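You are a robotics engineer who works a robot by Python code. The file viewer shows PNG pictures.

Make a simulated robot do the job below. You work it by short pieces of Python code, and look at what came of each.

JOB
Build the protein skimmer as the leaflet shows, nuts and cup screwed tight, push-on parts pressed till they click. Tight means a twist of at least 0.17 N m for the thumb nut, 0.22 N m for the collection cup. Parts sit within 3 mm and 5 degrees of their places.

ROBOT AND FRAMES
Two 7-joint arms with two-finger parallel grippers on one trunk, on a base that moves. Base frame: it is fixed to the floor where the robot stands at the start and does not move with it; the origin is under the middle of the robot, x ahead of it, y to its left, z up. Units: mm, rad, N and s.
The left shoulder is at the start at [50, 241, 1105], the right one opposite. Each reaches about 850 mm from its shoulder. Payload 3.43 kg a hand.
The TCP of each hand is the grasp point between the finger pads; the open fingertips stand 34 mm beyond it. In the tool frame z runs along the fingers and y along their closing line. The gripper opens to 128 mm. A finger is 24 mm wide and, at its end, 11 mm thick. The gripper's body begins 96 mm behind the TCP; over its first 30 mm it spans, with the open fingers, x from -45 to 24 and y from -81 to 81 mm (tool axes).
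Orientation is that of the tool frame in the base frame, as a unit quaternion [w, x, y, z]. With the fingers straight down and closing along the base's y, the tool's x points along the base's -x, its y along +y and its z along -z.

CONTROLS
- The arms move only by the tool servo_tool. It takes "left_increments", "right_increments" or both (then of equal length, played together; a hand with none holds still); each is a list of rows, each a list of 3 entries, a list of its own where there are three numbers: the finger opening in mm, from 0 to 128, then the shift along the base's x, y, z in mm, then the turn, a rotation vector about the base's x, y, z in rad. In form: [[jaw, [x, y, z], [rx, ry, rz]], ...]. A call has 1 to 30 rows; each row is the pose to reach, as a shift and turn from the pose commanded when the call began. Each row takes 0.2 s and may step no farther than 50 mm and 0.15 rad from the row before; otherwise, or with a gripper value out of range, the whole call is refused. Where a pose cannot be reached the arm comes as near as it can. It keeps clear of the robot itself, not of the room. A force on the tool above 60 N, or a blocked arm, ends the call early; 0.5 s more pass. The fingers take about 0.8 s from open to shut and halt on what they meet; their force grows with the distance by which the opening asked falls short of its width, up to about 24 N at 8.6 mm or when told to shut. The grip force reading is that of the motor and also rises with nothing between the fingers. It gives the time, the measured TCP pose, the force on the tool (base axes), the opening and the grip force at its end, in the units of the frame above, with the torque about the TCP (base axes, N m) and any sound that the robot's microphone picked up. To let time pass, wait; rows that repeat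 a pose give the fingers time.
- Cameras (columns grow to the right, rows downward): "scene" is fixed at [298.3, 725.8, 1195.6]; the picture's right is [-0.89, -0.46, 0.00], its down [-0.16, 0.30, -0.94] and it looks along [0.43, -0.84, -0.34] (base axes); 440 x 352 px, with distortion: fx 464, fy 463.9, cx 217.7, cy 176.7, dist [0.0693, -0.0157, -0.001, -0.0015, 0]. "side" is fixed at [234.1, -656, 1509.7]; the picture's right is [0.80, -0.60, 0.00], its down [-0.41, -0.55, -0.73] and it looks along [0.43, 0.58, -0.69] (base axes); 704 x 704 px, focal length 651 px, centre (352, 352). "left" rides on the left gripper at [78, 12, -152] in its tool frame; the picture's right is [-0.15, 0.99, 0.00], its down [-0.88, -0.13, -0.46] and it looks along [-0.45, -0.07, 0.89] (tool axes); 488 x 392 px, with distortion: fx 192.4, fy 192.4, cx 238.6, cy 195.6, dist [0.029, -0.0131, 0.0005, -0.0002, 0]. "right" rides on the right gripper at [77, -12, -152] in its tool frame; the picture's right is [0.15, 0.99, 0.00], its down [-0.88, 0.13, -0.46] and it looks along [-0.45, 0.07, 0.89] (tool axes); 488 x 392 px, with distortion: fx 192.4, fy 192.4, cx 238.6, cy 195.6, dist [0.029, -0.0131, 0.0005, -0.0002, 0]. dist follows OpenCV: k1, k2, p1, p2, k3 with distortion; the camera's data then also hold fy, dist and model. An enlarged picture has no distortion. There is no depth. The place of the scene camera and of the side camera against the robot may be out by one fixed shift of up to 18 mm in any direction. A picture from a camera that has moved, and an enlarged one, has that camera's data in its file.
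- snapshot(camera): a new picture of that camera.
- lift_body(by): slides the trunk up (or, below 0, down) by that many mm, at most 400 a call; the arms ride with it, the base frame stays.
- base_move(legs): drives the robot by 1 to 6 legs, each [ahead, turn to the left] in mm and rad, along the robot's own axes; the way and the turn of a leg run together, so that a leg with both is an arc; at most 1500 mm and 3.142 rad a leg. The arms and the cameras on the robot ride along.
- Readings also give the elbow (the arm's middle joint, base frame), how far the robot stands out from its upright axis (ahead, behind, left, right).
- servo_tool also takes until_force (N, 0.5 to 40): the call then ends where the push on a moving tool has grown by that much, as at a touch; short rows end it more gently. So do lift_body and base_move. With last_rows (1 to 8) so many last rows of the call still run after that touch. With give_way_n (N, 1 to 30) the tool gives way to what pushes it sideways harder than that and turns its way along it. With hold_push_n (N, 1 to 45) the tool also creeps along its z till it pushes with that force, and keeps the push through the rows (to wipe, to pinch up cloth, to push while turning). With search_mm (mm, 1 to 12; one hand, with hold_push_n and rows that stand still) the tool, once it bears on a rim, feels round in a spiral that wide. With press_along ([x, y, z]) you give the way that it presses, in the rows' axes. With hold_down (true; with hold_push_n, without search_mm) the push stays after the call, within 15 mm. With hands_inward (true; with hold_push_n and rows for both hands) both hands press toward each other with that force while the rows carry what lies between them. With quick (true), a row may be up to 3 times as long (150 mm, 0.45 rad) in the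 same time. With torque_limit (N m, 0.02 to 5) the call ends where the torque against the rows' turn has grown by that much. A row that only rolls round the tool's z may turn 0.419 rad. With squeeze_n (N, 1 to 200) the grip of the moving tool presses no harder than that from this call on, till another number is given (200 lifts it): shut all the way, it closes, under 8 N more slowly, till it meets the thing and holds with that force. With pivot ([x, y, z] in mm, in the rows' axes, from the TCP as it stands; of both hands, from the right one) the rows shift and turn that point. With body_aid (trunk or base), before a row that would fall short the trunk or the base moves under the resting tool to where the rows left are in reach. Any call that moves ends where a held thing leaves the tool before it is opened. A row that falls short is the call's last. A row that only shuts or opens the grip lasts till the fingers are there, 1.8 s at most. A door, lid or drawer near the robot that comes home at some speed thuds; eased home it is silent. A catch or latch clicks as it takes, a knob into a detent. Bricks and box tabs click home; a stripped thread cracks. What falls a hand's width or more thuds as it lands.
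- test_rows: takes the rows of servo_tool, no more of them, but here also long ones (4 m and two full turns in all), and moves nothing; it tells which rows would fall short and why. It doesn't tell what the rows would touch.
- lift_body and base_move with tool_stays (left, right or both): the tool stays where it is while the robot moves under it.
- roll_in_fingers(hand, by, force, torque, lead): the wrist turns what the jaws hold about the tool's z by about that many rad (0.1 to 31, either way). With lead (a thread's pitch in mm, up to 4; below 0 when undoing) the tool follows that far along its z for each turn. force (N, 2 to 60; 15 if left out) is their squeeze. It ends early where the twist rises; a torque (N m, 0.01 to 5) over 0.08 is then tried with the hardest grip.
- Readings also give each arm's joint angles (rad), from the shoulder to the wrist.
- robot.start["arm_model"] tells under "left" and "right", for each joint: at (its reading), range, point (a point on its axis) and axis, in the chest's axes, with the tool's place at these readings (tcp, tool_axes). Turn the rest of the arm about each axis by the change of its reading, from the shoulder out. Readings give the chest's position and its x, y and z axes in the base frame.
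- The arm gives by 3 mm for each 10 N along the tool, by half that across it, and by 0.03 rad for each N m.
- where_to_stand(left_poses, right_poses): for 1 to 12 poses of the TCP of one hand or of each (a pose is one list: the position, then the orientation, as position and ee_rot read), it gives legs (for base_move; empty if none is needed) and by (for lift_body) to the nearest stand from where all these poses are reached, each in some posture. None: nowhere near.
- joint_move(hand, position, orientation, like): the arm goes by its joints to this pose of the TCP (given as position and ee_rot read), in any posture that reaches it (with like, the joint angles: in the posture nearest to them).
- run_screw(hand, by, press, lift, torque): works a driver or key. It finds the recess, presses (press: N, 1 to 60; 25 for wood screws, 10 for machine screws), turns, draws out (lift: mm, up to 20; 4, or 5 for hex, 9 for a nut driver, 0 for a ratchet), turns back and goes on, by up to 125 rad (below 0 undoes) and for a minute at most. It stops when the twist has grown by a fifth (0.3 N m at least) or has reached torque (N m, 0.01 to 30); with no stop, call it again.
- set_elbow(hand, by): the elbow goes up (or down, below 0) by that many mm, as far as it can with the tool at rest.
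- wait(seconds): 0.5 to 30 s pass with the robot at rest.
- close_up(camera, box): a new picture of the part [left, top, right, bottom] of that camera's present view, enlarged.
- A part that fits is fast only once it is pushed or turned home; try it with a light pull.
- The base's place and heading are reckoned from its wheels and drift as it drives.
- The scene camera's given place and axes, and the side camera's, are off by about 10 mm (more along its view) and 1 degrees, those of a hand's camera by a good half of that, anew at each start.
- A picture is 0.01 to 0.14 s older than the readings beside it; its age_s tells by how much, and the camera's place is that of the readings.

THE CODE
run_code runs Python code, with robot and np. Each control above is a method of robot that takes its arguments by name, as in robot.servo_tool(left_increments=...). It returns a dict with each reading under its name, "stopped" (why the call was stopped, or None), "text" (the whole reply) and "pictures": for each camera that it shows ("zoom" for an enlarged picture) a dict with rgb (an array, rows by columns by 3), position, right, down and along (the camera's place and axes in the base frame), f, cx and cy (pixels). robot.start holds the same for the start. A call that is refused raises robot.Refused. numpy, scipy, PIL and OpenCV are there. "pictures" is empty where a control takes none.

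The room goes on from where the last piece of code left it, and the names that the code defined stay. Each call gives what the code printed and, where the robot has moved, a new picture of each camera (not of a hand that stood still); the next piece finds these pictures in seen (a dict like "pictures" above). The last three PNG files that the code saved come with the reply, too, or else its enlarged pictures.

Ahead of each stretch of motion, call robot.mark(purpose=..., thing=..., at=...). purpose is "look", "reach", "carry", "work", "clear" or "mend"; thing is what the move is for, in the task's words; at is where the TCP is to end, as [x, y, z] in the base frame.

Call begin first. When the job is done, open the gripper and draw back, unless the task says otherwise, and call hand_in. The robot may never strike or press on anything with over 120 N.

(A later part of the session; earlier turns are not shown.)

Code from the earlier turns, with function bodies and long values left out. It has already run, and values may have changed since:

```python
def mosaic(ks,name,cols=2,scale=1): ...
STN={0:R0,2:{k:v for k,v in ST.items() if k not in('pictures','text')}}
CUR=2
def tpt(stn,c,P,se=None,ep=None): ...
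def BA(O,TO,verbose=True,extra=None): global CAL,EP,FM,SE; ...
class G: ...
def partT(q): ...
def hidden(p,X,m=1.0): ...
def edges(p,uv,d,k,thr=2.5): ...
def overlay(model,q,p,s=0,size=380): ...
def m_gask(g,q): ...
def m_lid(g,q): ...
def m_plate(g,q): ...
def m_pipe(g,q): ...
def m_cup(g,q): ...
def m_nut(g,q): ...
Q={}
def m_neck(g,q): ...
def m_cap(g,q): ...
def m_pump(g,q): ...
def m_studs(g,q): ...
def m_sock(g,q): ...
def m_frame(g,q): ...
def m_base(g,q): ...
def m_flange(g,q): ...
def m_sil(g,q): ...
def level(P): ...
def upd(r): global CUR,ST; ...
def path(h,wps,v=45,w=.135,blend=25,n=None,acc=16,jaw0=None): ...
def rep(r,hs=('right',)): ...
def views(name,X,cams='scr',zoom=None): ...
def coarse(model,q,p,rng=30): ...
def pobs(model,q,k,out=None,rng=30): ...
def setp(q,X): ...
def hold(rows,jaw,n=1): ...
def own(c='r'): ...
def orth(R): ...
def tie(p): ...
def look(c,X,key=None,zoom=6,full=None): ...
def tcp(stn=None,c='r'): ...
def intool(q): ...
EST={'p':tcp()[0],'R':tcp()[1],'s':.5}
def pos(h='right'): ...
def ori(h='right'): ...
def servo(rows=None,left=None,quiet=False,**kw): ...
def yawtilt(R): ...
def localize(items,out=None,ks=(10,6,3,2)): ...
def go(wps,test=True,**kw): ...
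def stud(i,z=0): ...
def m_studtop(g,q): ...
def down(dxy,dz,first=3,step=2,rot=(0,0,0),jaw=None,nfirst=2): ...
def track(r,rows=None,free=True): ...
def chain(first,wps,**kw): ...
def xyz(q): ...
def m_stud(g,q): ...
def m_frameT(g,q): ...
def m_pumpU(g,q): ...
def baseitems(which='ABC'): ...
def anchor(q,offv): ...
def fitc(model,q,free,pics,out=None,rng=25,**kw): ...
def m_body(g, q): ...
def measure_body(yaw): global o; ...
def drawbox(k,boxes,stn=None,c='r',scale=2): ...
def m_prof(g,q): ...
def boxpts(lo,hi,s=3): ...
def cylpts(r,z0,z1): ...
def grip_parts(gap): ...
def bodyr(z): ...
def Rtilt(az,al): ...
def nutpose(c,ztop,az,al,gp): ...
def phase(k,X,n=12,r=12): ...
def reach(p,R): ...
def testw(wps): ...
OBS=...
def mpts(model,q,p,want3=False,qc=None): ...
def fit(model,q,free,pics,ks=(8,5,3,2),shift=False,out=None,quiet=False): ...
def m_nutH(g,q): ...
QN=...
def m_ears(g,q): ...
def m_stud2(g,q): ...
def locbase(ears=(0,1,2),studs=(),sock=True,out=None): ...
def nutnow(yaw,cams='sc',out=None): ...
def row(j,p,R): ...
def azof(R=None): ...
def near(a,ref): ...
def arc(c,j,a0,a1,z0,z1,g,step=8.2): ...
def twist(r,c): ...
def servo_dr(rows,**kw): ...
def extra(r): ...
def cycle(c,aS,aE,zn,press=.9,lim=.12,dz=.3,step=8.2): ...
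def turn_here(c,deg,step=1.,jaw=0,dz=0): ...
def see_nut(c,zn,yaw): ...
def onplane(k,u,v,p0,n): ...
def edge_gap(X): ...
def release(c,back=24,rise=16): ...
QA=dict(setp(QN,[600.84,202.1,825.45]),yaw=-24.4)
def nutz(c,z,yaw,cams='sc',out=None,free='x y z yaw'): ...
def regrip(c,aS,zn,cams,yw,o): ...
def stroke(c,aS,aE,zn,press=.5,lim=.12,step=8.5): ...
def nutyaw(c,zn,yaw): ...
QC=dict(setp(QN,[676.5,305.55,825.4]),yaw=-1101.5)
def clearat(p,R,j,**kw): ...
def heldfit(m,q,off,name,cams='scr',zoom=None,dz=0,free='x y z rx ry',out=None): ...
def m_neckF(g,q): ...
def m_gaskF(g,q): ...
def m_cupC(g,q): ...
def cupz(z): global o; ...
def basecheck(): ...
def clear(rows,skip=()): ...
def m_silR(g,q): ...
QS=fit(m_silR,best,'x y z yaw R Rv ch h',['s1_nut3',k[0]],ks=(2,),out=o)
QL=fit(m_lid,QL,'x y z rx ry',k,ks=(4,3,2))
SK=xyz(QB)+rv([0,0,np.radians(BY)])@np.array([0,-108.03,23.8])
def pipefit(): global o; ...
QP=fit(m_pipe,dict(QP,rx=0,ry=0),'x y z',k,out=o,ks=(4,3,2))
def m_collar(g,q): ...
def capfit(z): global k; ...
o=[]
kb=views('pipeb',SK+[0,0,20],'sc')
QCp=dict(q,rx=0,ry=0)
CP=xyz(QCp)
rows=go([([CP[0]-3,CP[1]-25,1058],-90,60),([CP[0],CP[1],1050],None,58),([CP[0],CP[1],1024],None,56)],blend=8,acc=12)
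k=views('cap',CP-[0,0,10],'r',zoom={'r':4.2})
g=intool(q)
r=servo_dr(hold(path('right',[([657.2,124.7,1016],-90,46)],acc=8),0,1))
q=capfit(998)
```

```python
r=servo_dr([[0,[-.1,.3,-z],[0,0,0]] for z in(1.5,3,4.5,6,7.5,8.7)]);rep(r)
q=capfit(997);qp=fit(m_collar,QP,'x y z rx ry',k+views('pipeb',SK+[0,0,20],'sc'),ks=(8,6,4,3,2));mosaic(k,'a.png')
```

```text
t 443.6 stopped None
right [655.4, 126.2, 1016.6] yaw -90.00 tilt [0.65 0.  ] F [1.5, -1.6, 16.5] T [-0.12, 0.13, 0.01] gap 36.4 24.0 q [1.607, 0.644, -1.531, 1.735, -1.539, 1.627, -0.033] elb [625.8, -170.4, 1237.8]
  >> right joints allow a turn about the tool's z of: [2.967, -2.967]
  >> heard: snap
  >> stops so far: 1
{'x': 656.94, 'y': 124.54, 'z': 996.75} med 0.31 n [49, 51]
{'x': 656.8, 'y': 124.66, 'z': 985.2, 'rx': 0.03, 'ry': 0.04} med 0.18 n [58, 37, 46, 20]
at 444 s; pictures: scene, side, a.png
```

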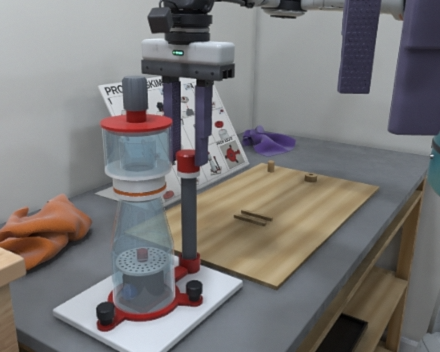

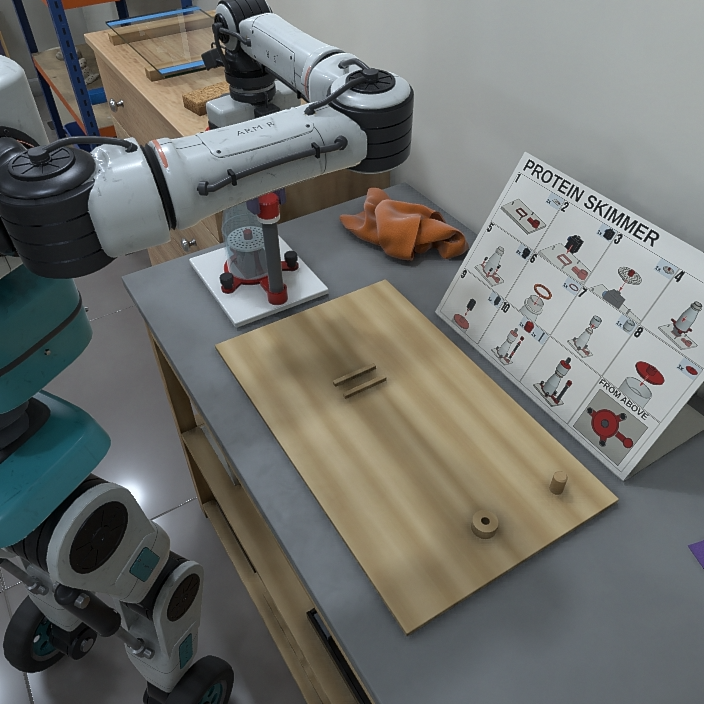

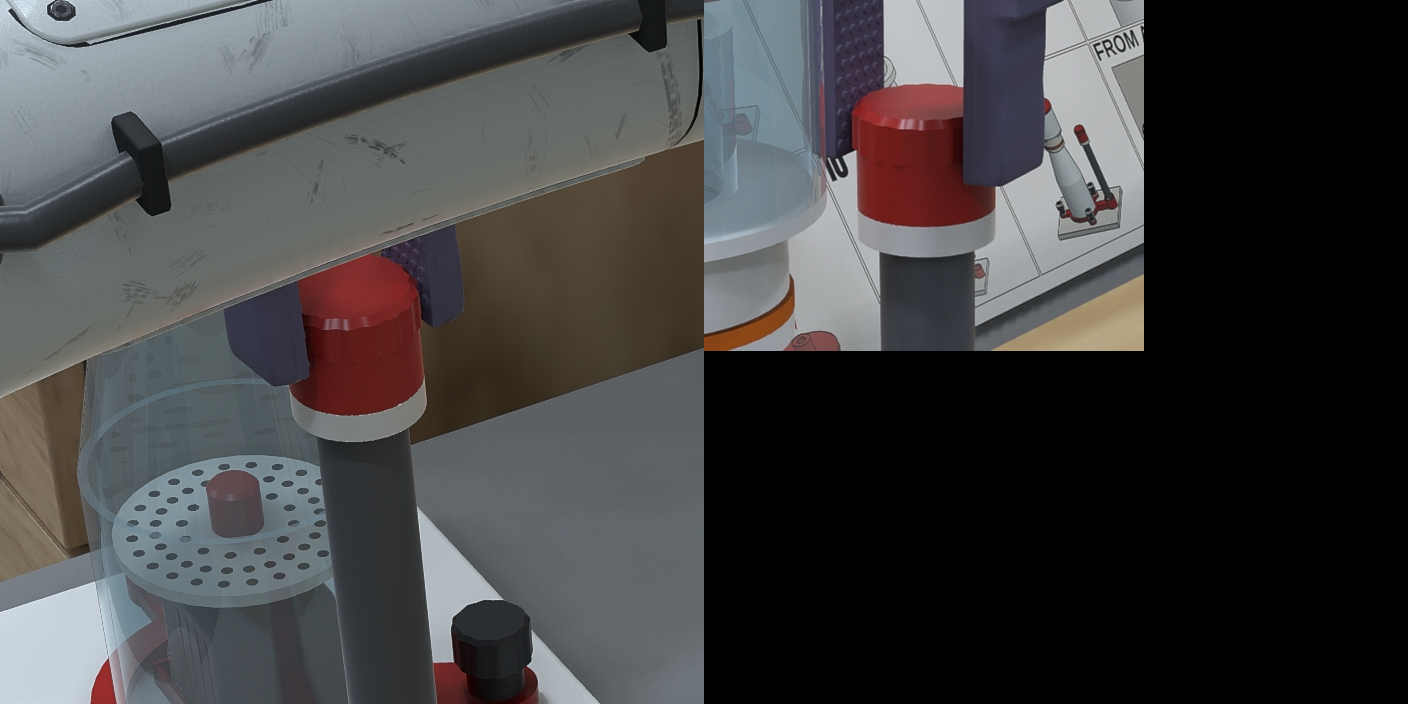

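```python
robot.mark(purpose='clear',thing='pipe cap',at=[610,-270,1030])
r=servo_dr([[60,[0,0,0],[0,0,0]]]);rep(r)
print(r.get('heard'))
print(r['text'][:900])
print(pos())
print(capfit(997))
```

```text
t 444.6 stopped None
right [657.1, 126.7, 1016.6] yaw -90.00 tilt [ 0.41 -0.08] F [-0.1, 0.2, -0.4] T [0.01, 0.03, 0.02] gap 59.8 0.1 q [1.609, 0.641, -1.531, 1.731, -1.538, 1.63, -0.037] elb [625.8, -170.4, 1237.8]
  >> right joints allow a turn about the tool's z of: [2.967, -2.967]
  >> stops so far: 1
None
t: 444.6
left_position: [350.3, 379.7, 1169.6]
left_ee_rot: [0.0, -0.22, 0.975, 0.001]
left_ft_force: [-0.4, -0.4, -0.6]
left_mean force: [0.36, -0.05, 0.03]
left_wrist_torque: [-0.02, 0.01, 0.02]
left_finger_gap: 127.9
left_finger_force: 0.0
left_joint angles: [2.044, 0.951, -1.388, 2.206, -0.995, 1.841, -1.78]
left_elbow: [164.3, 594.6, 1312.3]
right_position: [657.1, 126.7, 1016.6]
right_ee_rot: [0.003, 0.707, 0.707, 0.002]
right_ft_force: [-0.1, 0.2, -0.4]
right_mean force: [0.05, 0.16, 0.52]
right_wrist_torque: [0.01, 0.03, 0.02]
right_finger_gap: 59.8
right_finger_force: 0.1
right_joint angles: [1.609, 0.641, -1.531, 1.731, -1.538, 1.63, -0.037]
right_elbow: [625.8, -170.4, 1237.8]
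right joints allow a turn about the tool's z of: [2.967, -2.967]
trunk travel left (down, up): [-394.0, 7.0]
robot x, y, heading: [167.3, 64.1, 0.442]
stands out: [536.0, 280.0, 544.0, 471.0]
chest posit
[ 657.1  125.  1007.3]
{'x': 657.33, 'y': 124.74, 'z': 996.6} med 0.34 n [62, 65]
{'x': np.float64(657.3349790752217), 'y': np.float64(124.74321999618803), 'z': np.float64(996.6036809378832), 'r': np.float64(17.794103091224418), 'rt': np.float64(18.722336195941345), 'h': np.float64(27.676959288537752), 'obs': [('s1_cap', np.float64(353.497323984168), np.float64(311.4994930570071)), ('c1_cap', np.float64(220.19734045707526), np.float64(133.73016155172496))], 'med': 0.33943202873237094, 'n': [62, 65]}
at 445 s; pictures: scene, right, side, 775_zoom.png, 776_zoom.png
```

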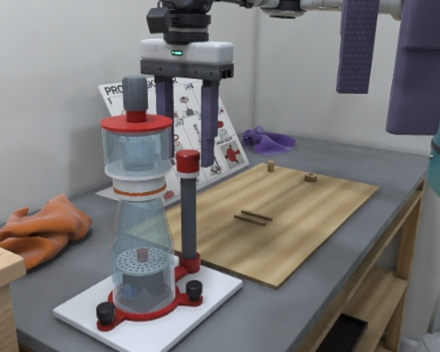

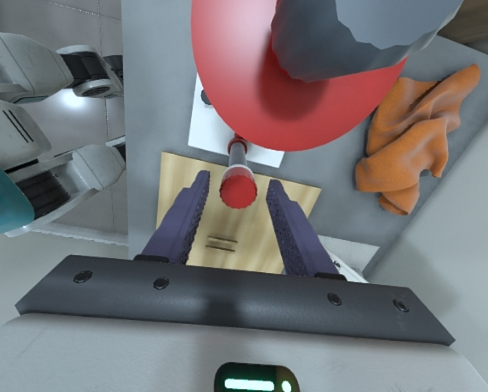

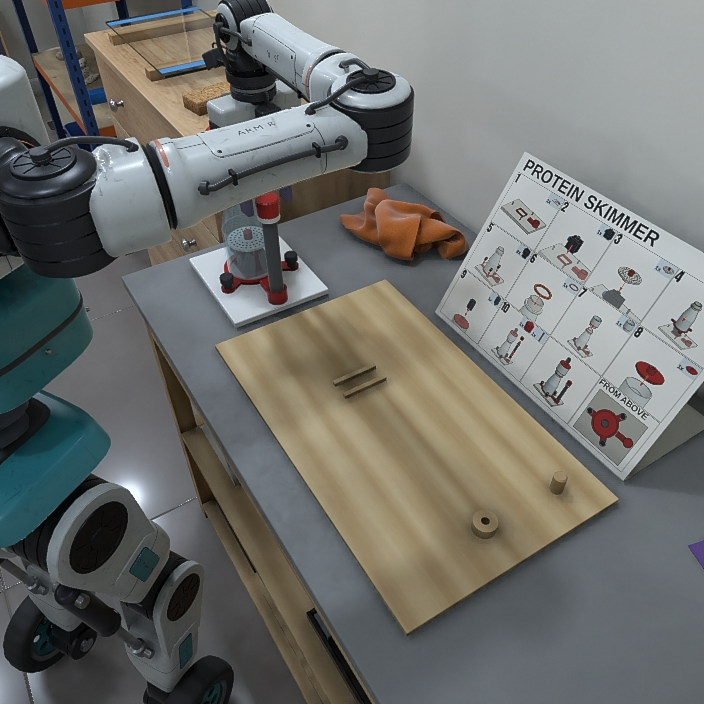

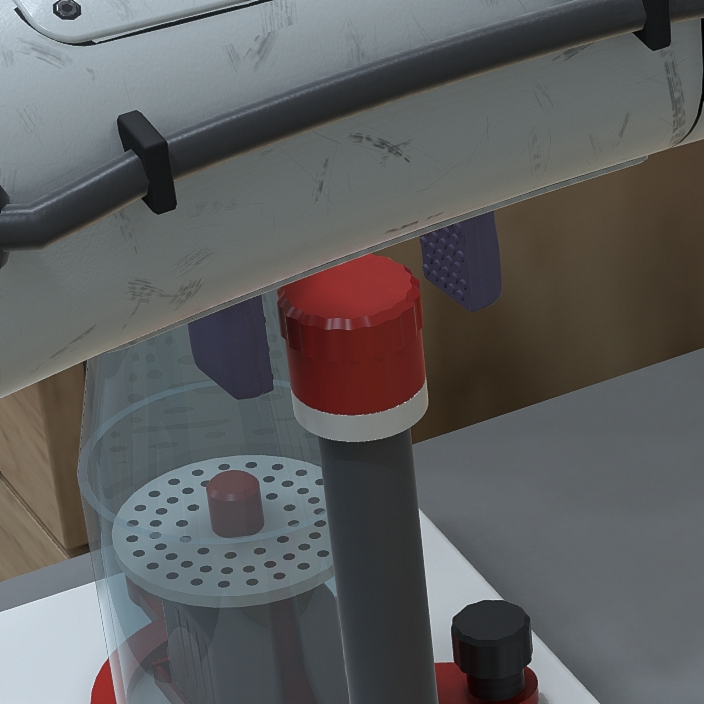

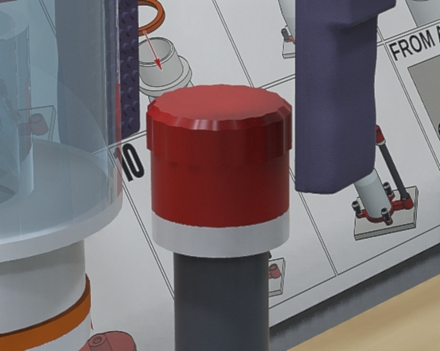

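```python
rows=go([(pos()+[0,-6,40],None,70),([610,-270,1022],None,128)],blend=10)
print(len(rows)); print(clear(rows))
for w in rows: print(w)
```

```text
13
clearance {'body': (49.8, 0, 'cam'), 'pipe': (12.8, 0, 'tip')}
12.8
[63.649563367113664, [-0.0018864085030827482, -2.2029850571005056, 14.581687807703588], [0.0, 0.0, 0.0]]
[70.56680111502136, [-0.74344970574532, -11.789984439189283, 37.26609199115819], [0.0, 0.0, 0.0]]
[76.6993323171475, [-5.440319864442017, -50.93172881673057, 37.07770504096857], [0.0, 0.0, 0.0]]
[82.83186351927363, [-10.420358133754803, -92.06198118961106, 34.40265263728293], [0.0, 0.0, 0.0]]
[88.96439472139977, [-15.400396403067589, -133.19223356249157, 31.727600233596604], [0.0, 0.0, 0.0]]
[95.0969259235259, [-20.380434672380375, -174.322485935372, 29.05254782991028], [0.0, 0.0, 0.0]]
[101.22945712565203, [-25.36047294169316, -215.4527383082525, 26.377495426224414], [0.0, 0.0, 0.0]]
[107.36198832777818, [-30.340511211005946, -256.58299068113297, 23.702443022538546], [0.0, 0.0, 0.0]]
[113.4945195299043, [-35.32054948031873, -297.7132430540134, 21.027390618852223], [0.0, 0.0, 0.0]]
[119.62705073203045, [-40.300587749631404, -338.8434954268939, 18.352338215166355], [0.0, 0.0, 0.0]]
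[124.16239825218062, [-43.98360271858098, -369.2616020706597, 16.373988348618013], [0.0, 0.0, 0.0]]
[126.9533813415038, [-46.25007346870393, -387.9804369283617, 15.156542276895948], [0.0, 0.0, 0.0]]
[128.0, [-47.099999999999795, -395.0, 14.700000000000273], [0.0, 0.0, 0.0]]
at 445 s; pictures: scene, side
```

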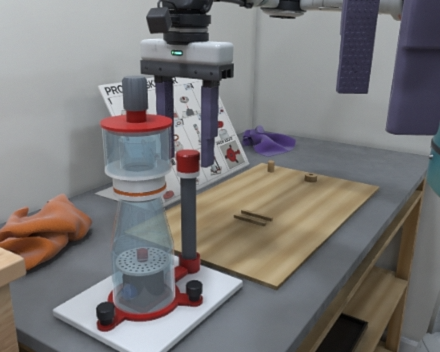

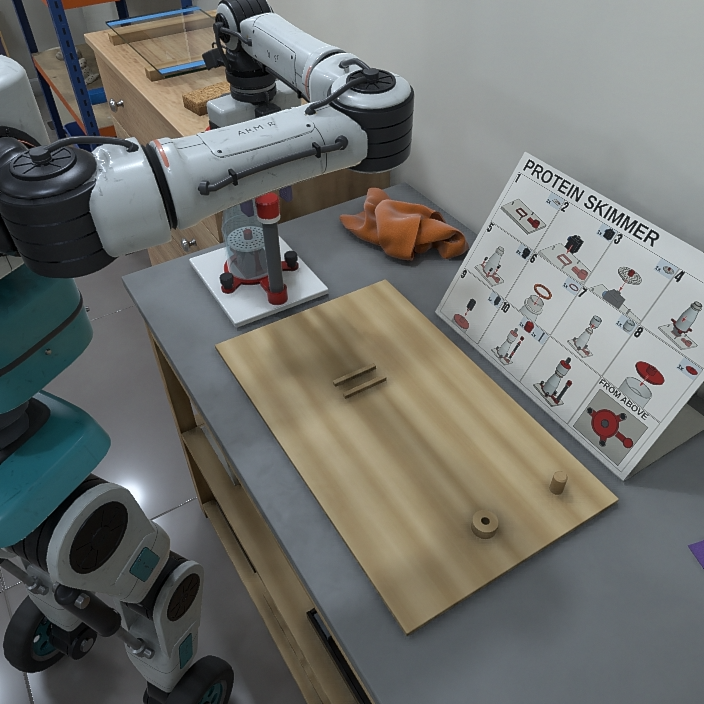

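```python
robot.mark(purpose='clear',thing='pipe cap',at=[610,-268,1031])
r=servo(rows)
print('heard',r.get('heard'))
c=capfit(996.8)
print(fit(m_collar,QP,'x y z',k))
print(cupz(1059.9))
print(basecheck())
```

```text
t 447.7 stopped None
right [607.7, -270.1, 1021.9] yaw -90.00 tilt [0.08 0.24] F [0.3, 0.0, -0.3] T [-0.02, 0.02, -0.04] gap 128.2 0.1 q [1.595, 1.939, -1.454, 2.154, -1.499, 1.691, -0.908] elb [361.1, -440.2, 1223.3]
  >> right joints allow a turn about the tool's z of: [3.84, -2.094]
  >> stops so far: 1
heard None
{'x': 657.35, 'y': 124.75, 'z': 996.61} med 0.28 n [66, 66]
{'x': 657.32, 'y': 124.78, 'z': 985.04} med 0.21 n [58, 37]
{'x': np.float64(657.3168105316702), 'y': np.float64(124.77905990756214), 'z': np.float64(985.0357479273905), 'ri': np.float64(9.296565416567706), 'r': np.float64(12.439761590497957), 'h': np.float64(16.037131598298053), 'rf': np.float64(18.00012018691367), 'hf': np.float64(8.13456152600355), 'L': np.float64(190.15843847553737), 'obs': [('s1_pipet', np.float64(379.61857391582816), np.float64(254.70323225611426)), ('c2_pipet', np.float64(228.7389989778711), np.float64(110.47442314368169)), ('s2_pipeb', np.float64(543.4303133564576), np.float64(-188.95299744018885)), ('c1_gask', np.float64(300.8883477609079), np.float64(-248.61489558784504))], 'med': 0.20530115710081134, 'n': [58, 37], 'rx': 0, 'ry': 0}
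{'x': 668.88, 'y': 231.75, 'z': 1059.88, 'rx': -0.06, 'ry': -0.06} med 0.24 n [75, 110]
{'x': np.float64(668.8832978002753), 'y': np.float64(231.75287358232603), 'z': np.float64(1059.8793850219301), 'R': np.float64(43.91734061569415), 'Ri': np.float64(40.8691598889833), 'h': np.float64(59.118032825595655), 't': 3, 'rc': np.float64(34.96706055750301), 'H': np.float64(82.09229125515998), 'obs': [('s1_cup', np.float64(336.4536368106265), np.float64(236.0514030079026)), ('c2_cup', np.float64(223.9279844133876), np.float64(77.05377795377481))], 'rx': np.float64(-0.05804800063089979), 'ry': np.float64(-0.06339446170761256), 'med': 0.24489364738987807, 'n': [75, 110]}
{'x': 668.75, 'y': 231.68, 'z': 800.97, 'yaw': -6.32} med 0.28 n [32, 63]
{'x': np.float64(668.7533645483853), 'y': np.float64(231.67792015156405), 'z': np.float64(800.9654323972654), 'yaw': np.float64(-6.316499571820034), 'Rs': np.float64(73.98410559897654), 'rh': np.float64(3.722659535737901), 're': np.float64(12.980666757866596), 'R': np.float64(52.963951123038115), 'obs': [('s_body', np.float64(350.88969351826495), np.float64(516.1784796955216)), ('c2_bodyb', np.float64(218.0022799485714), np.float64(176.45693425632152))], 'med': 0.27623981387108193, 'n': [32, 63]}
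at 448 s; pictures: scene, right, side, 784_zoom.png, 785_zoom.png, 786_zoom.png
```

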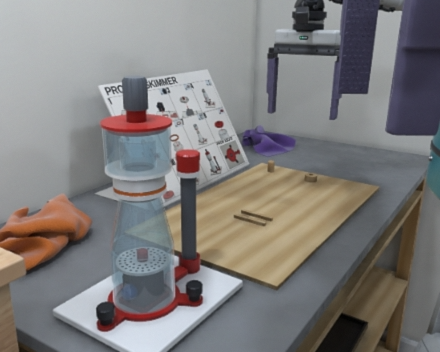

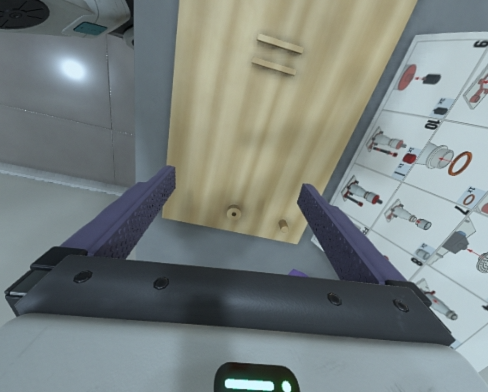

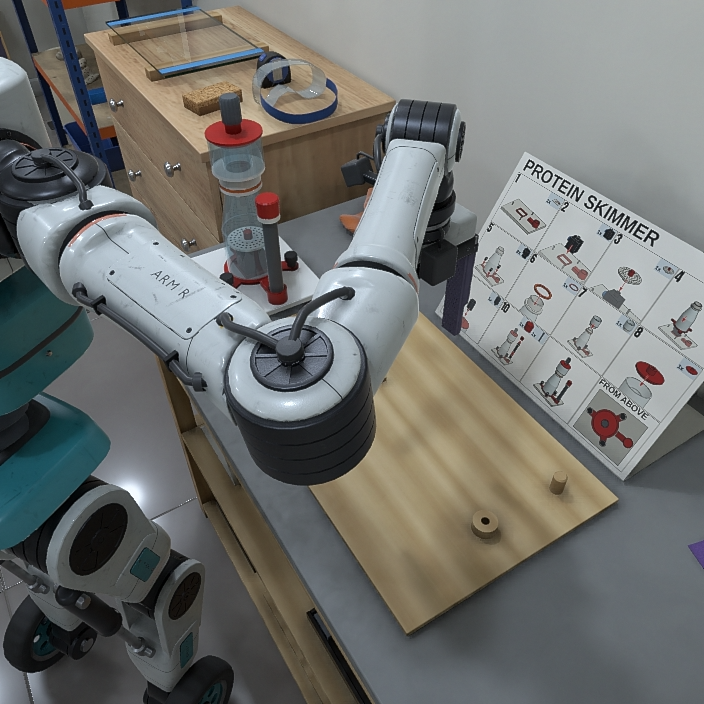

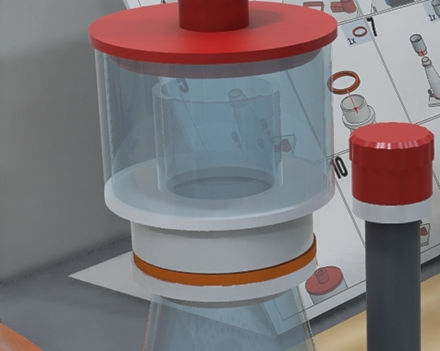

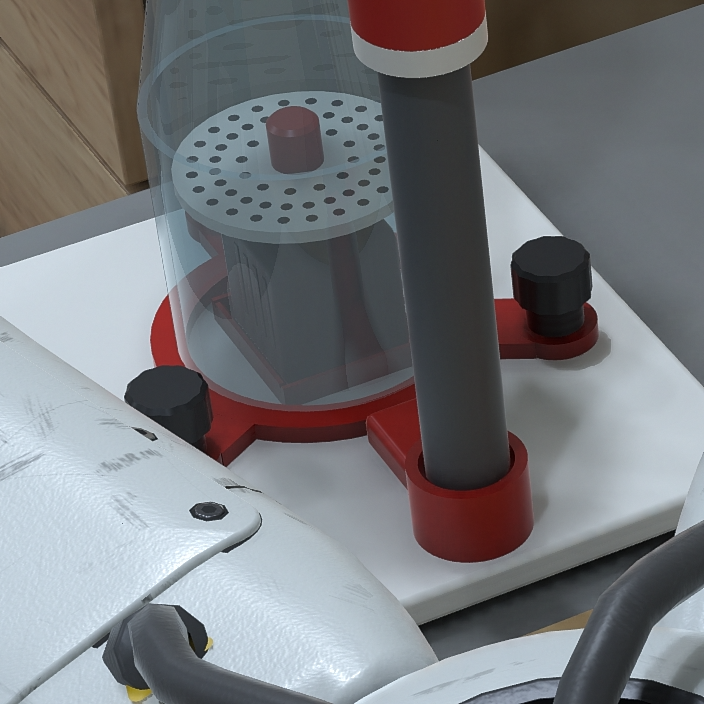

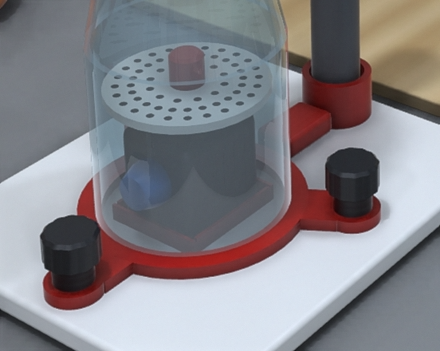

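```python
a=robot.close_up(camera='side',box=[430,150,704,480])
b=robot.close_up(camera='side',box=[130,80,360,310])
c=robot.close_up(camera='scene',box=[30,65,260,345])
```

```text
at 448 s; pictures: 788_zoom.png, 789_zoom.png, 790_zoom.png
```

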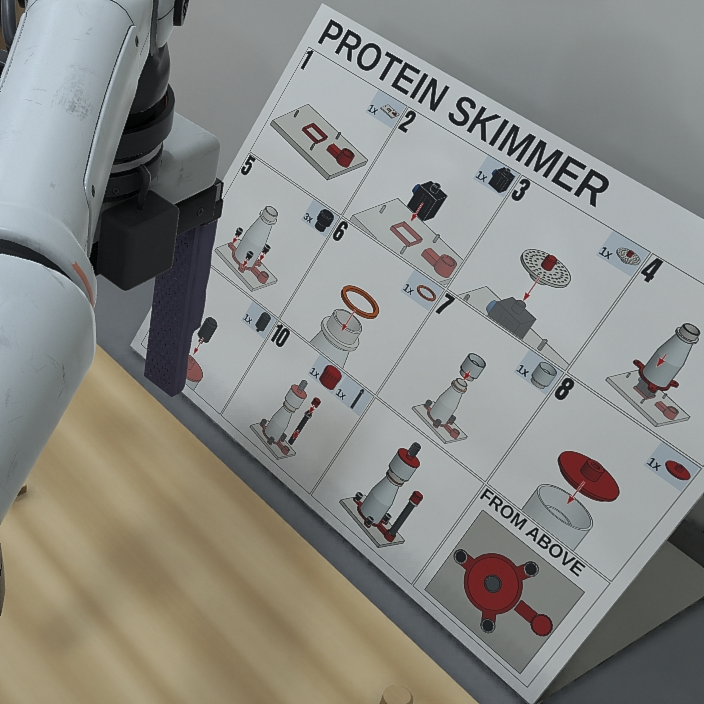

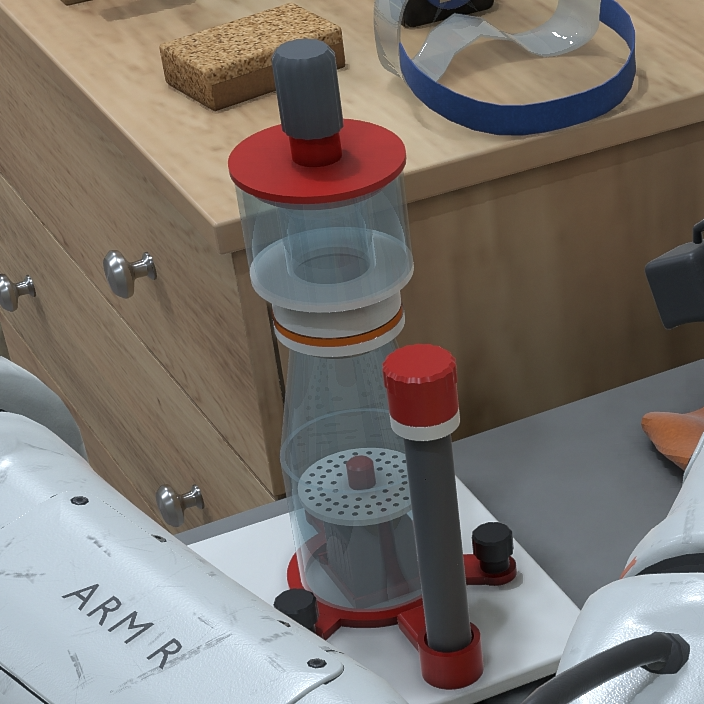

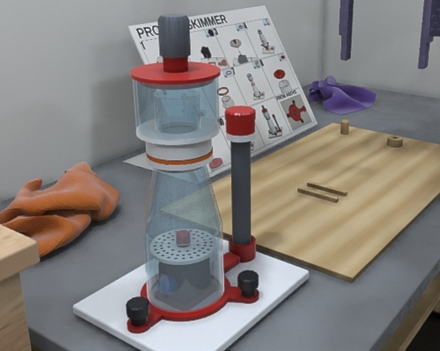

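Request:
hand_in()

```text
Handed in.
```

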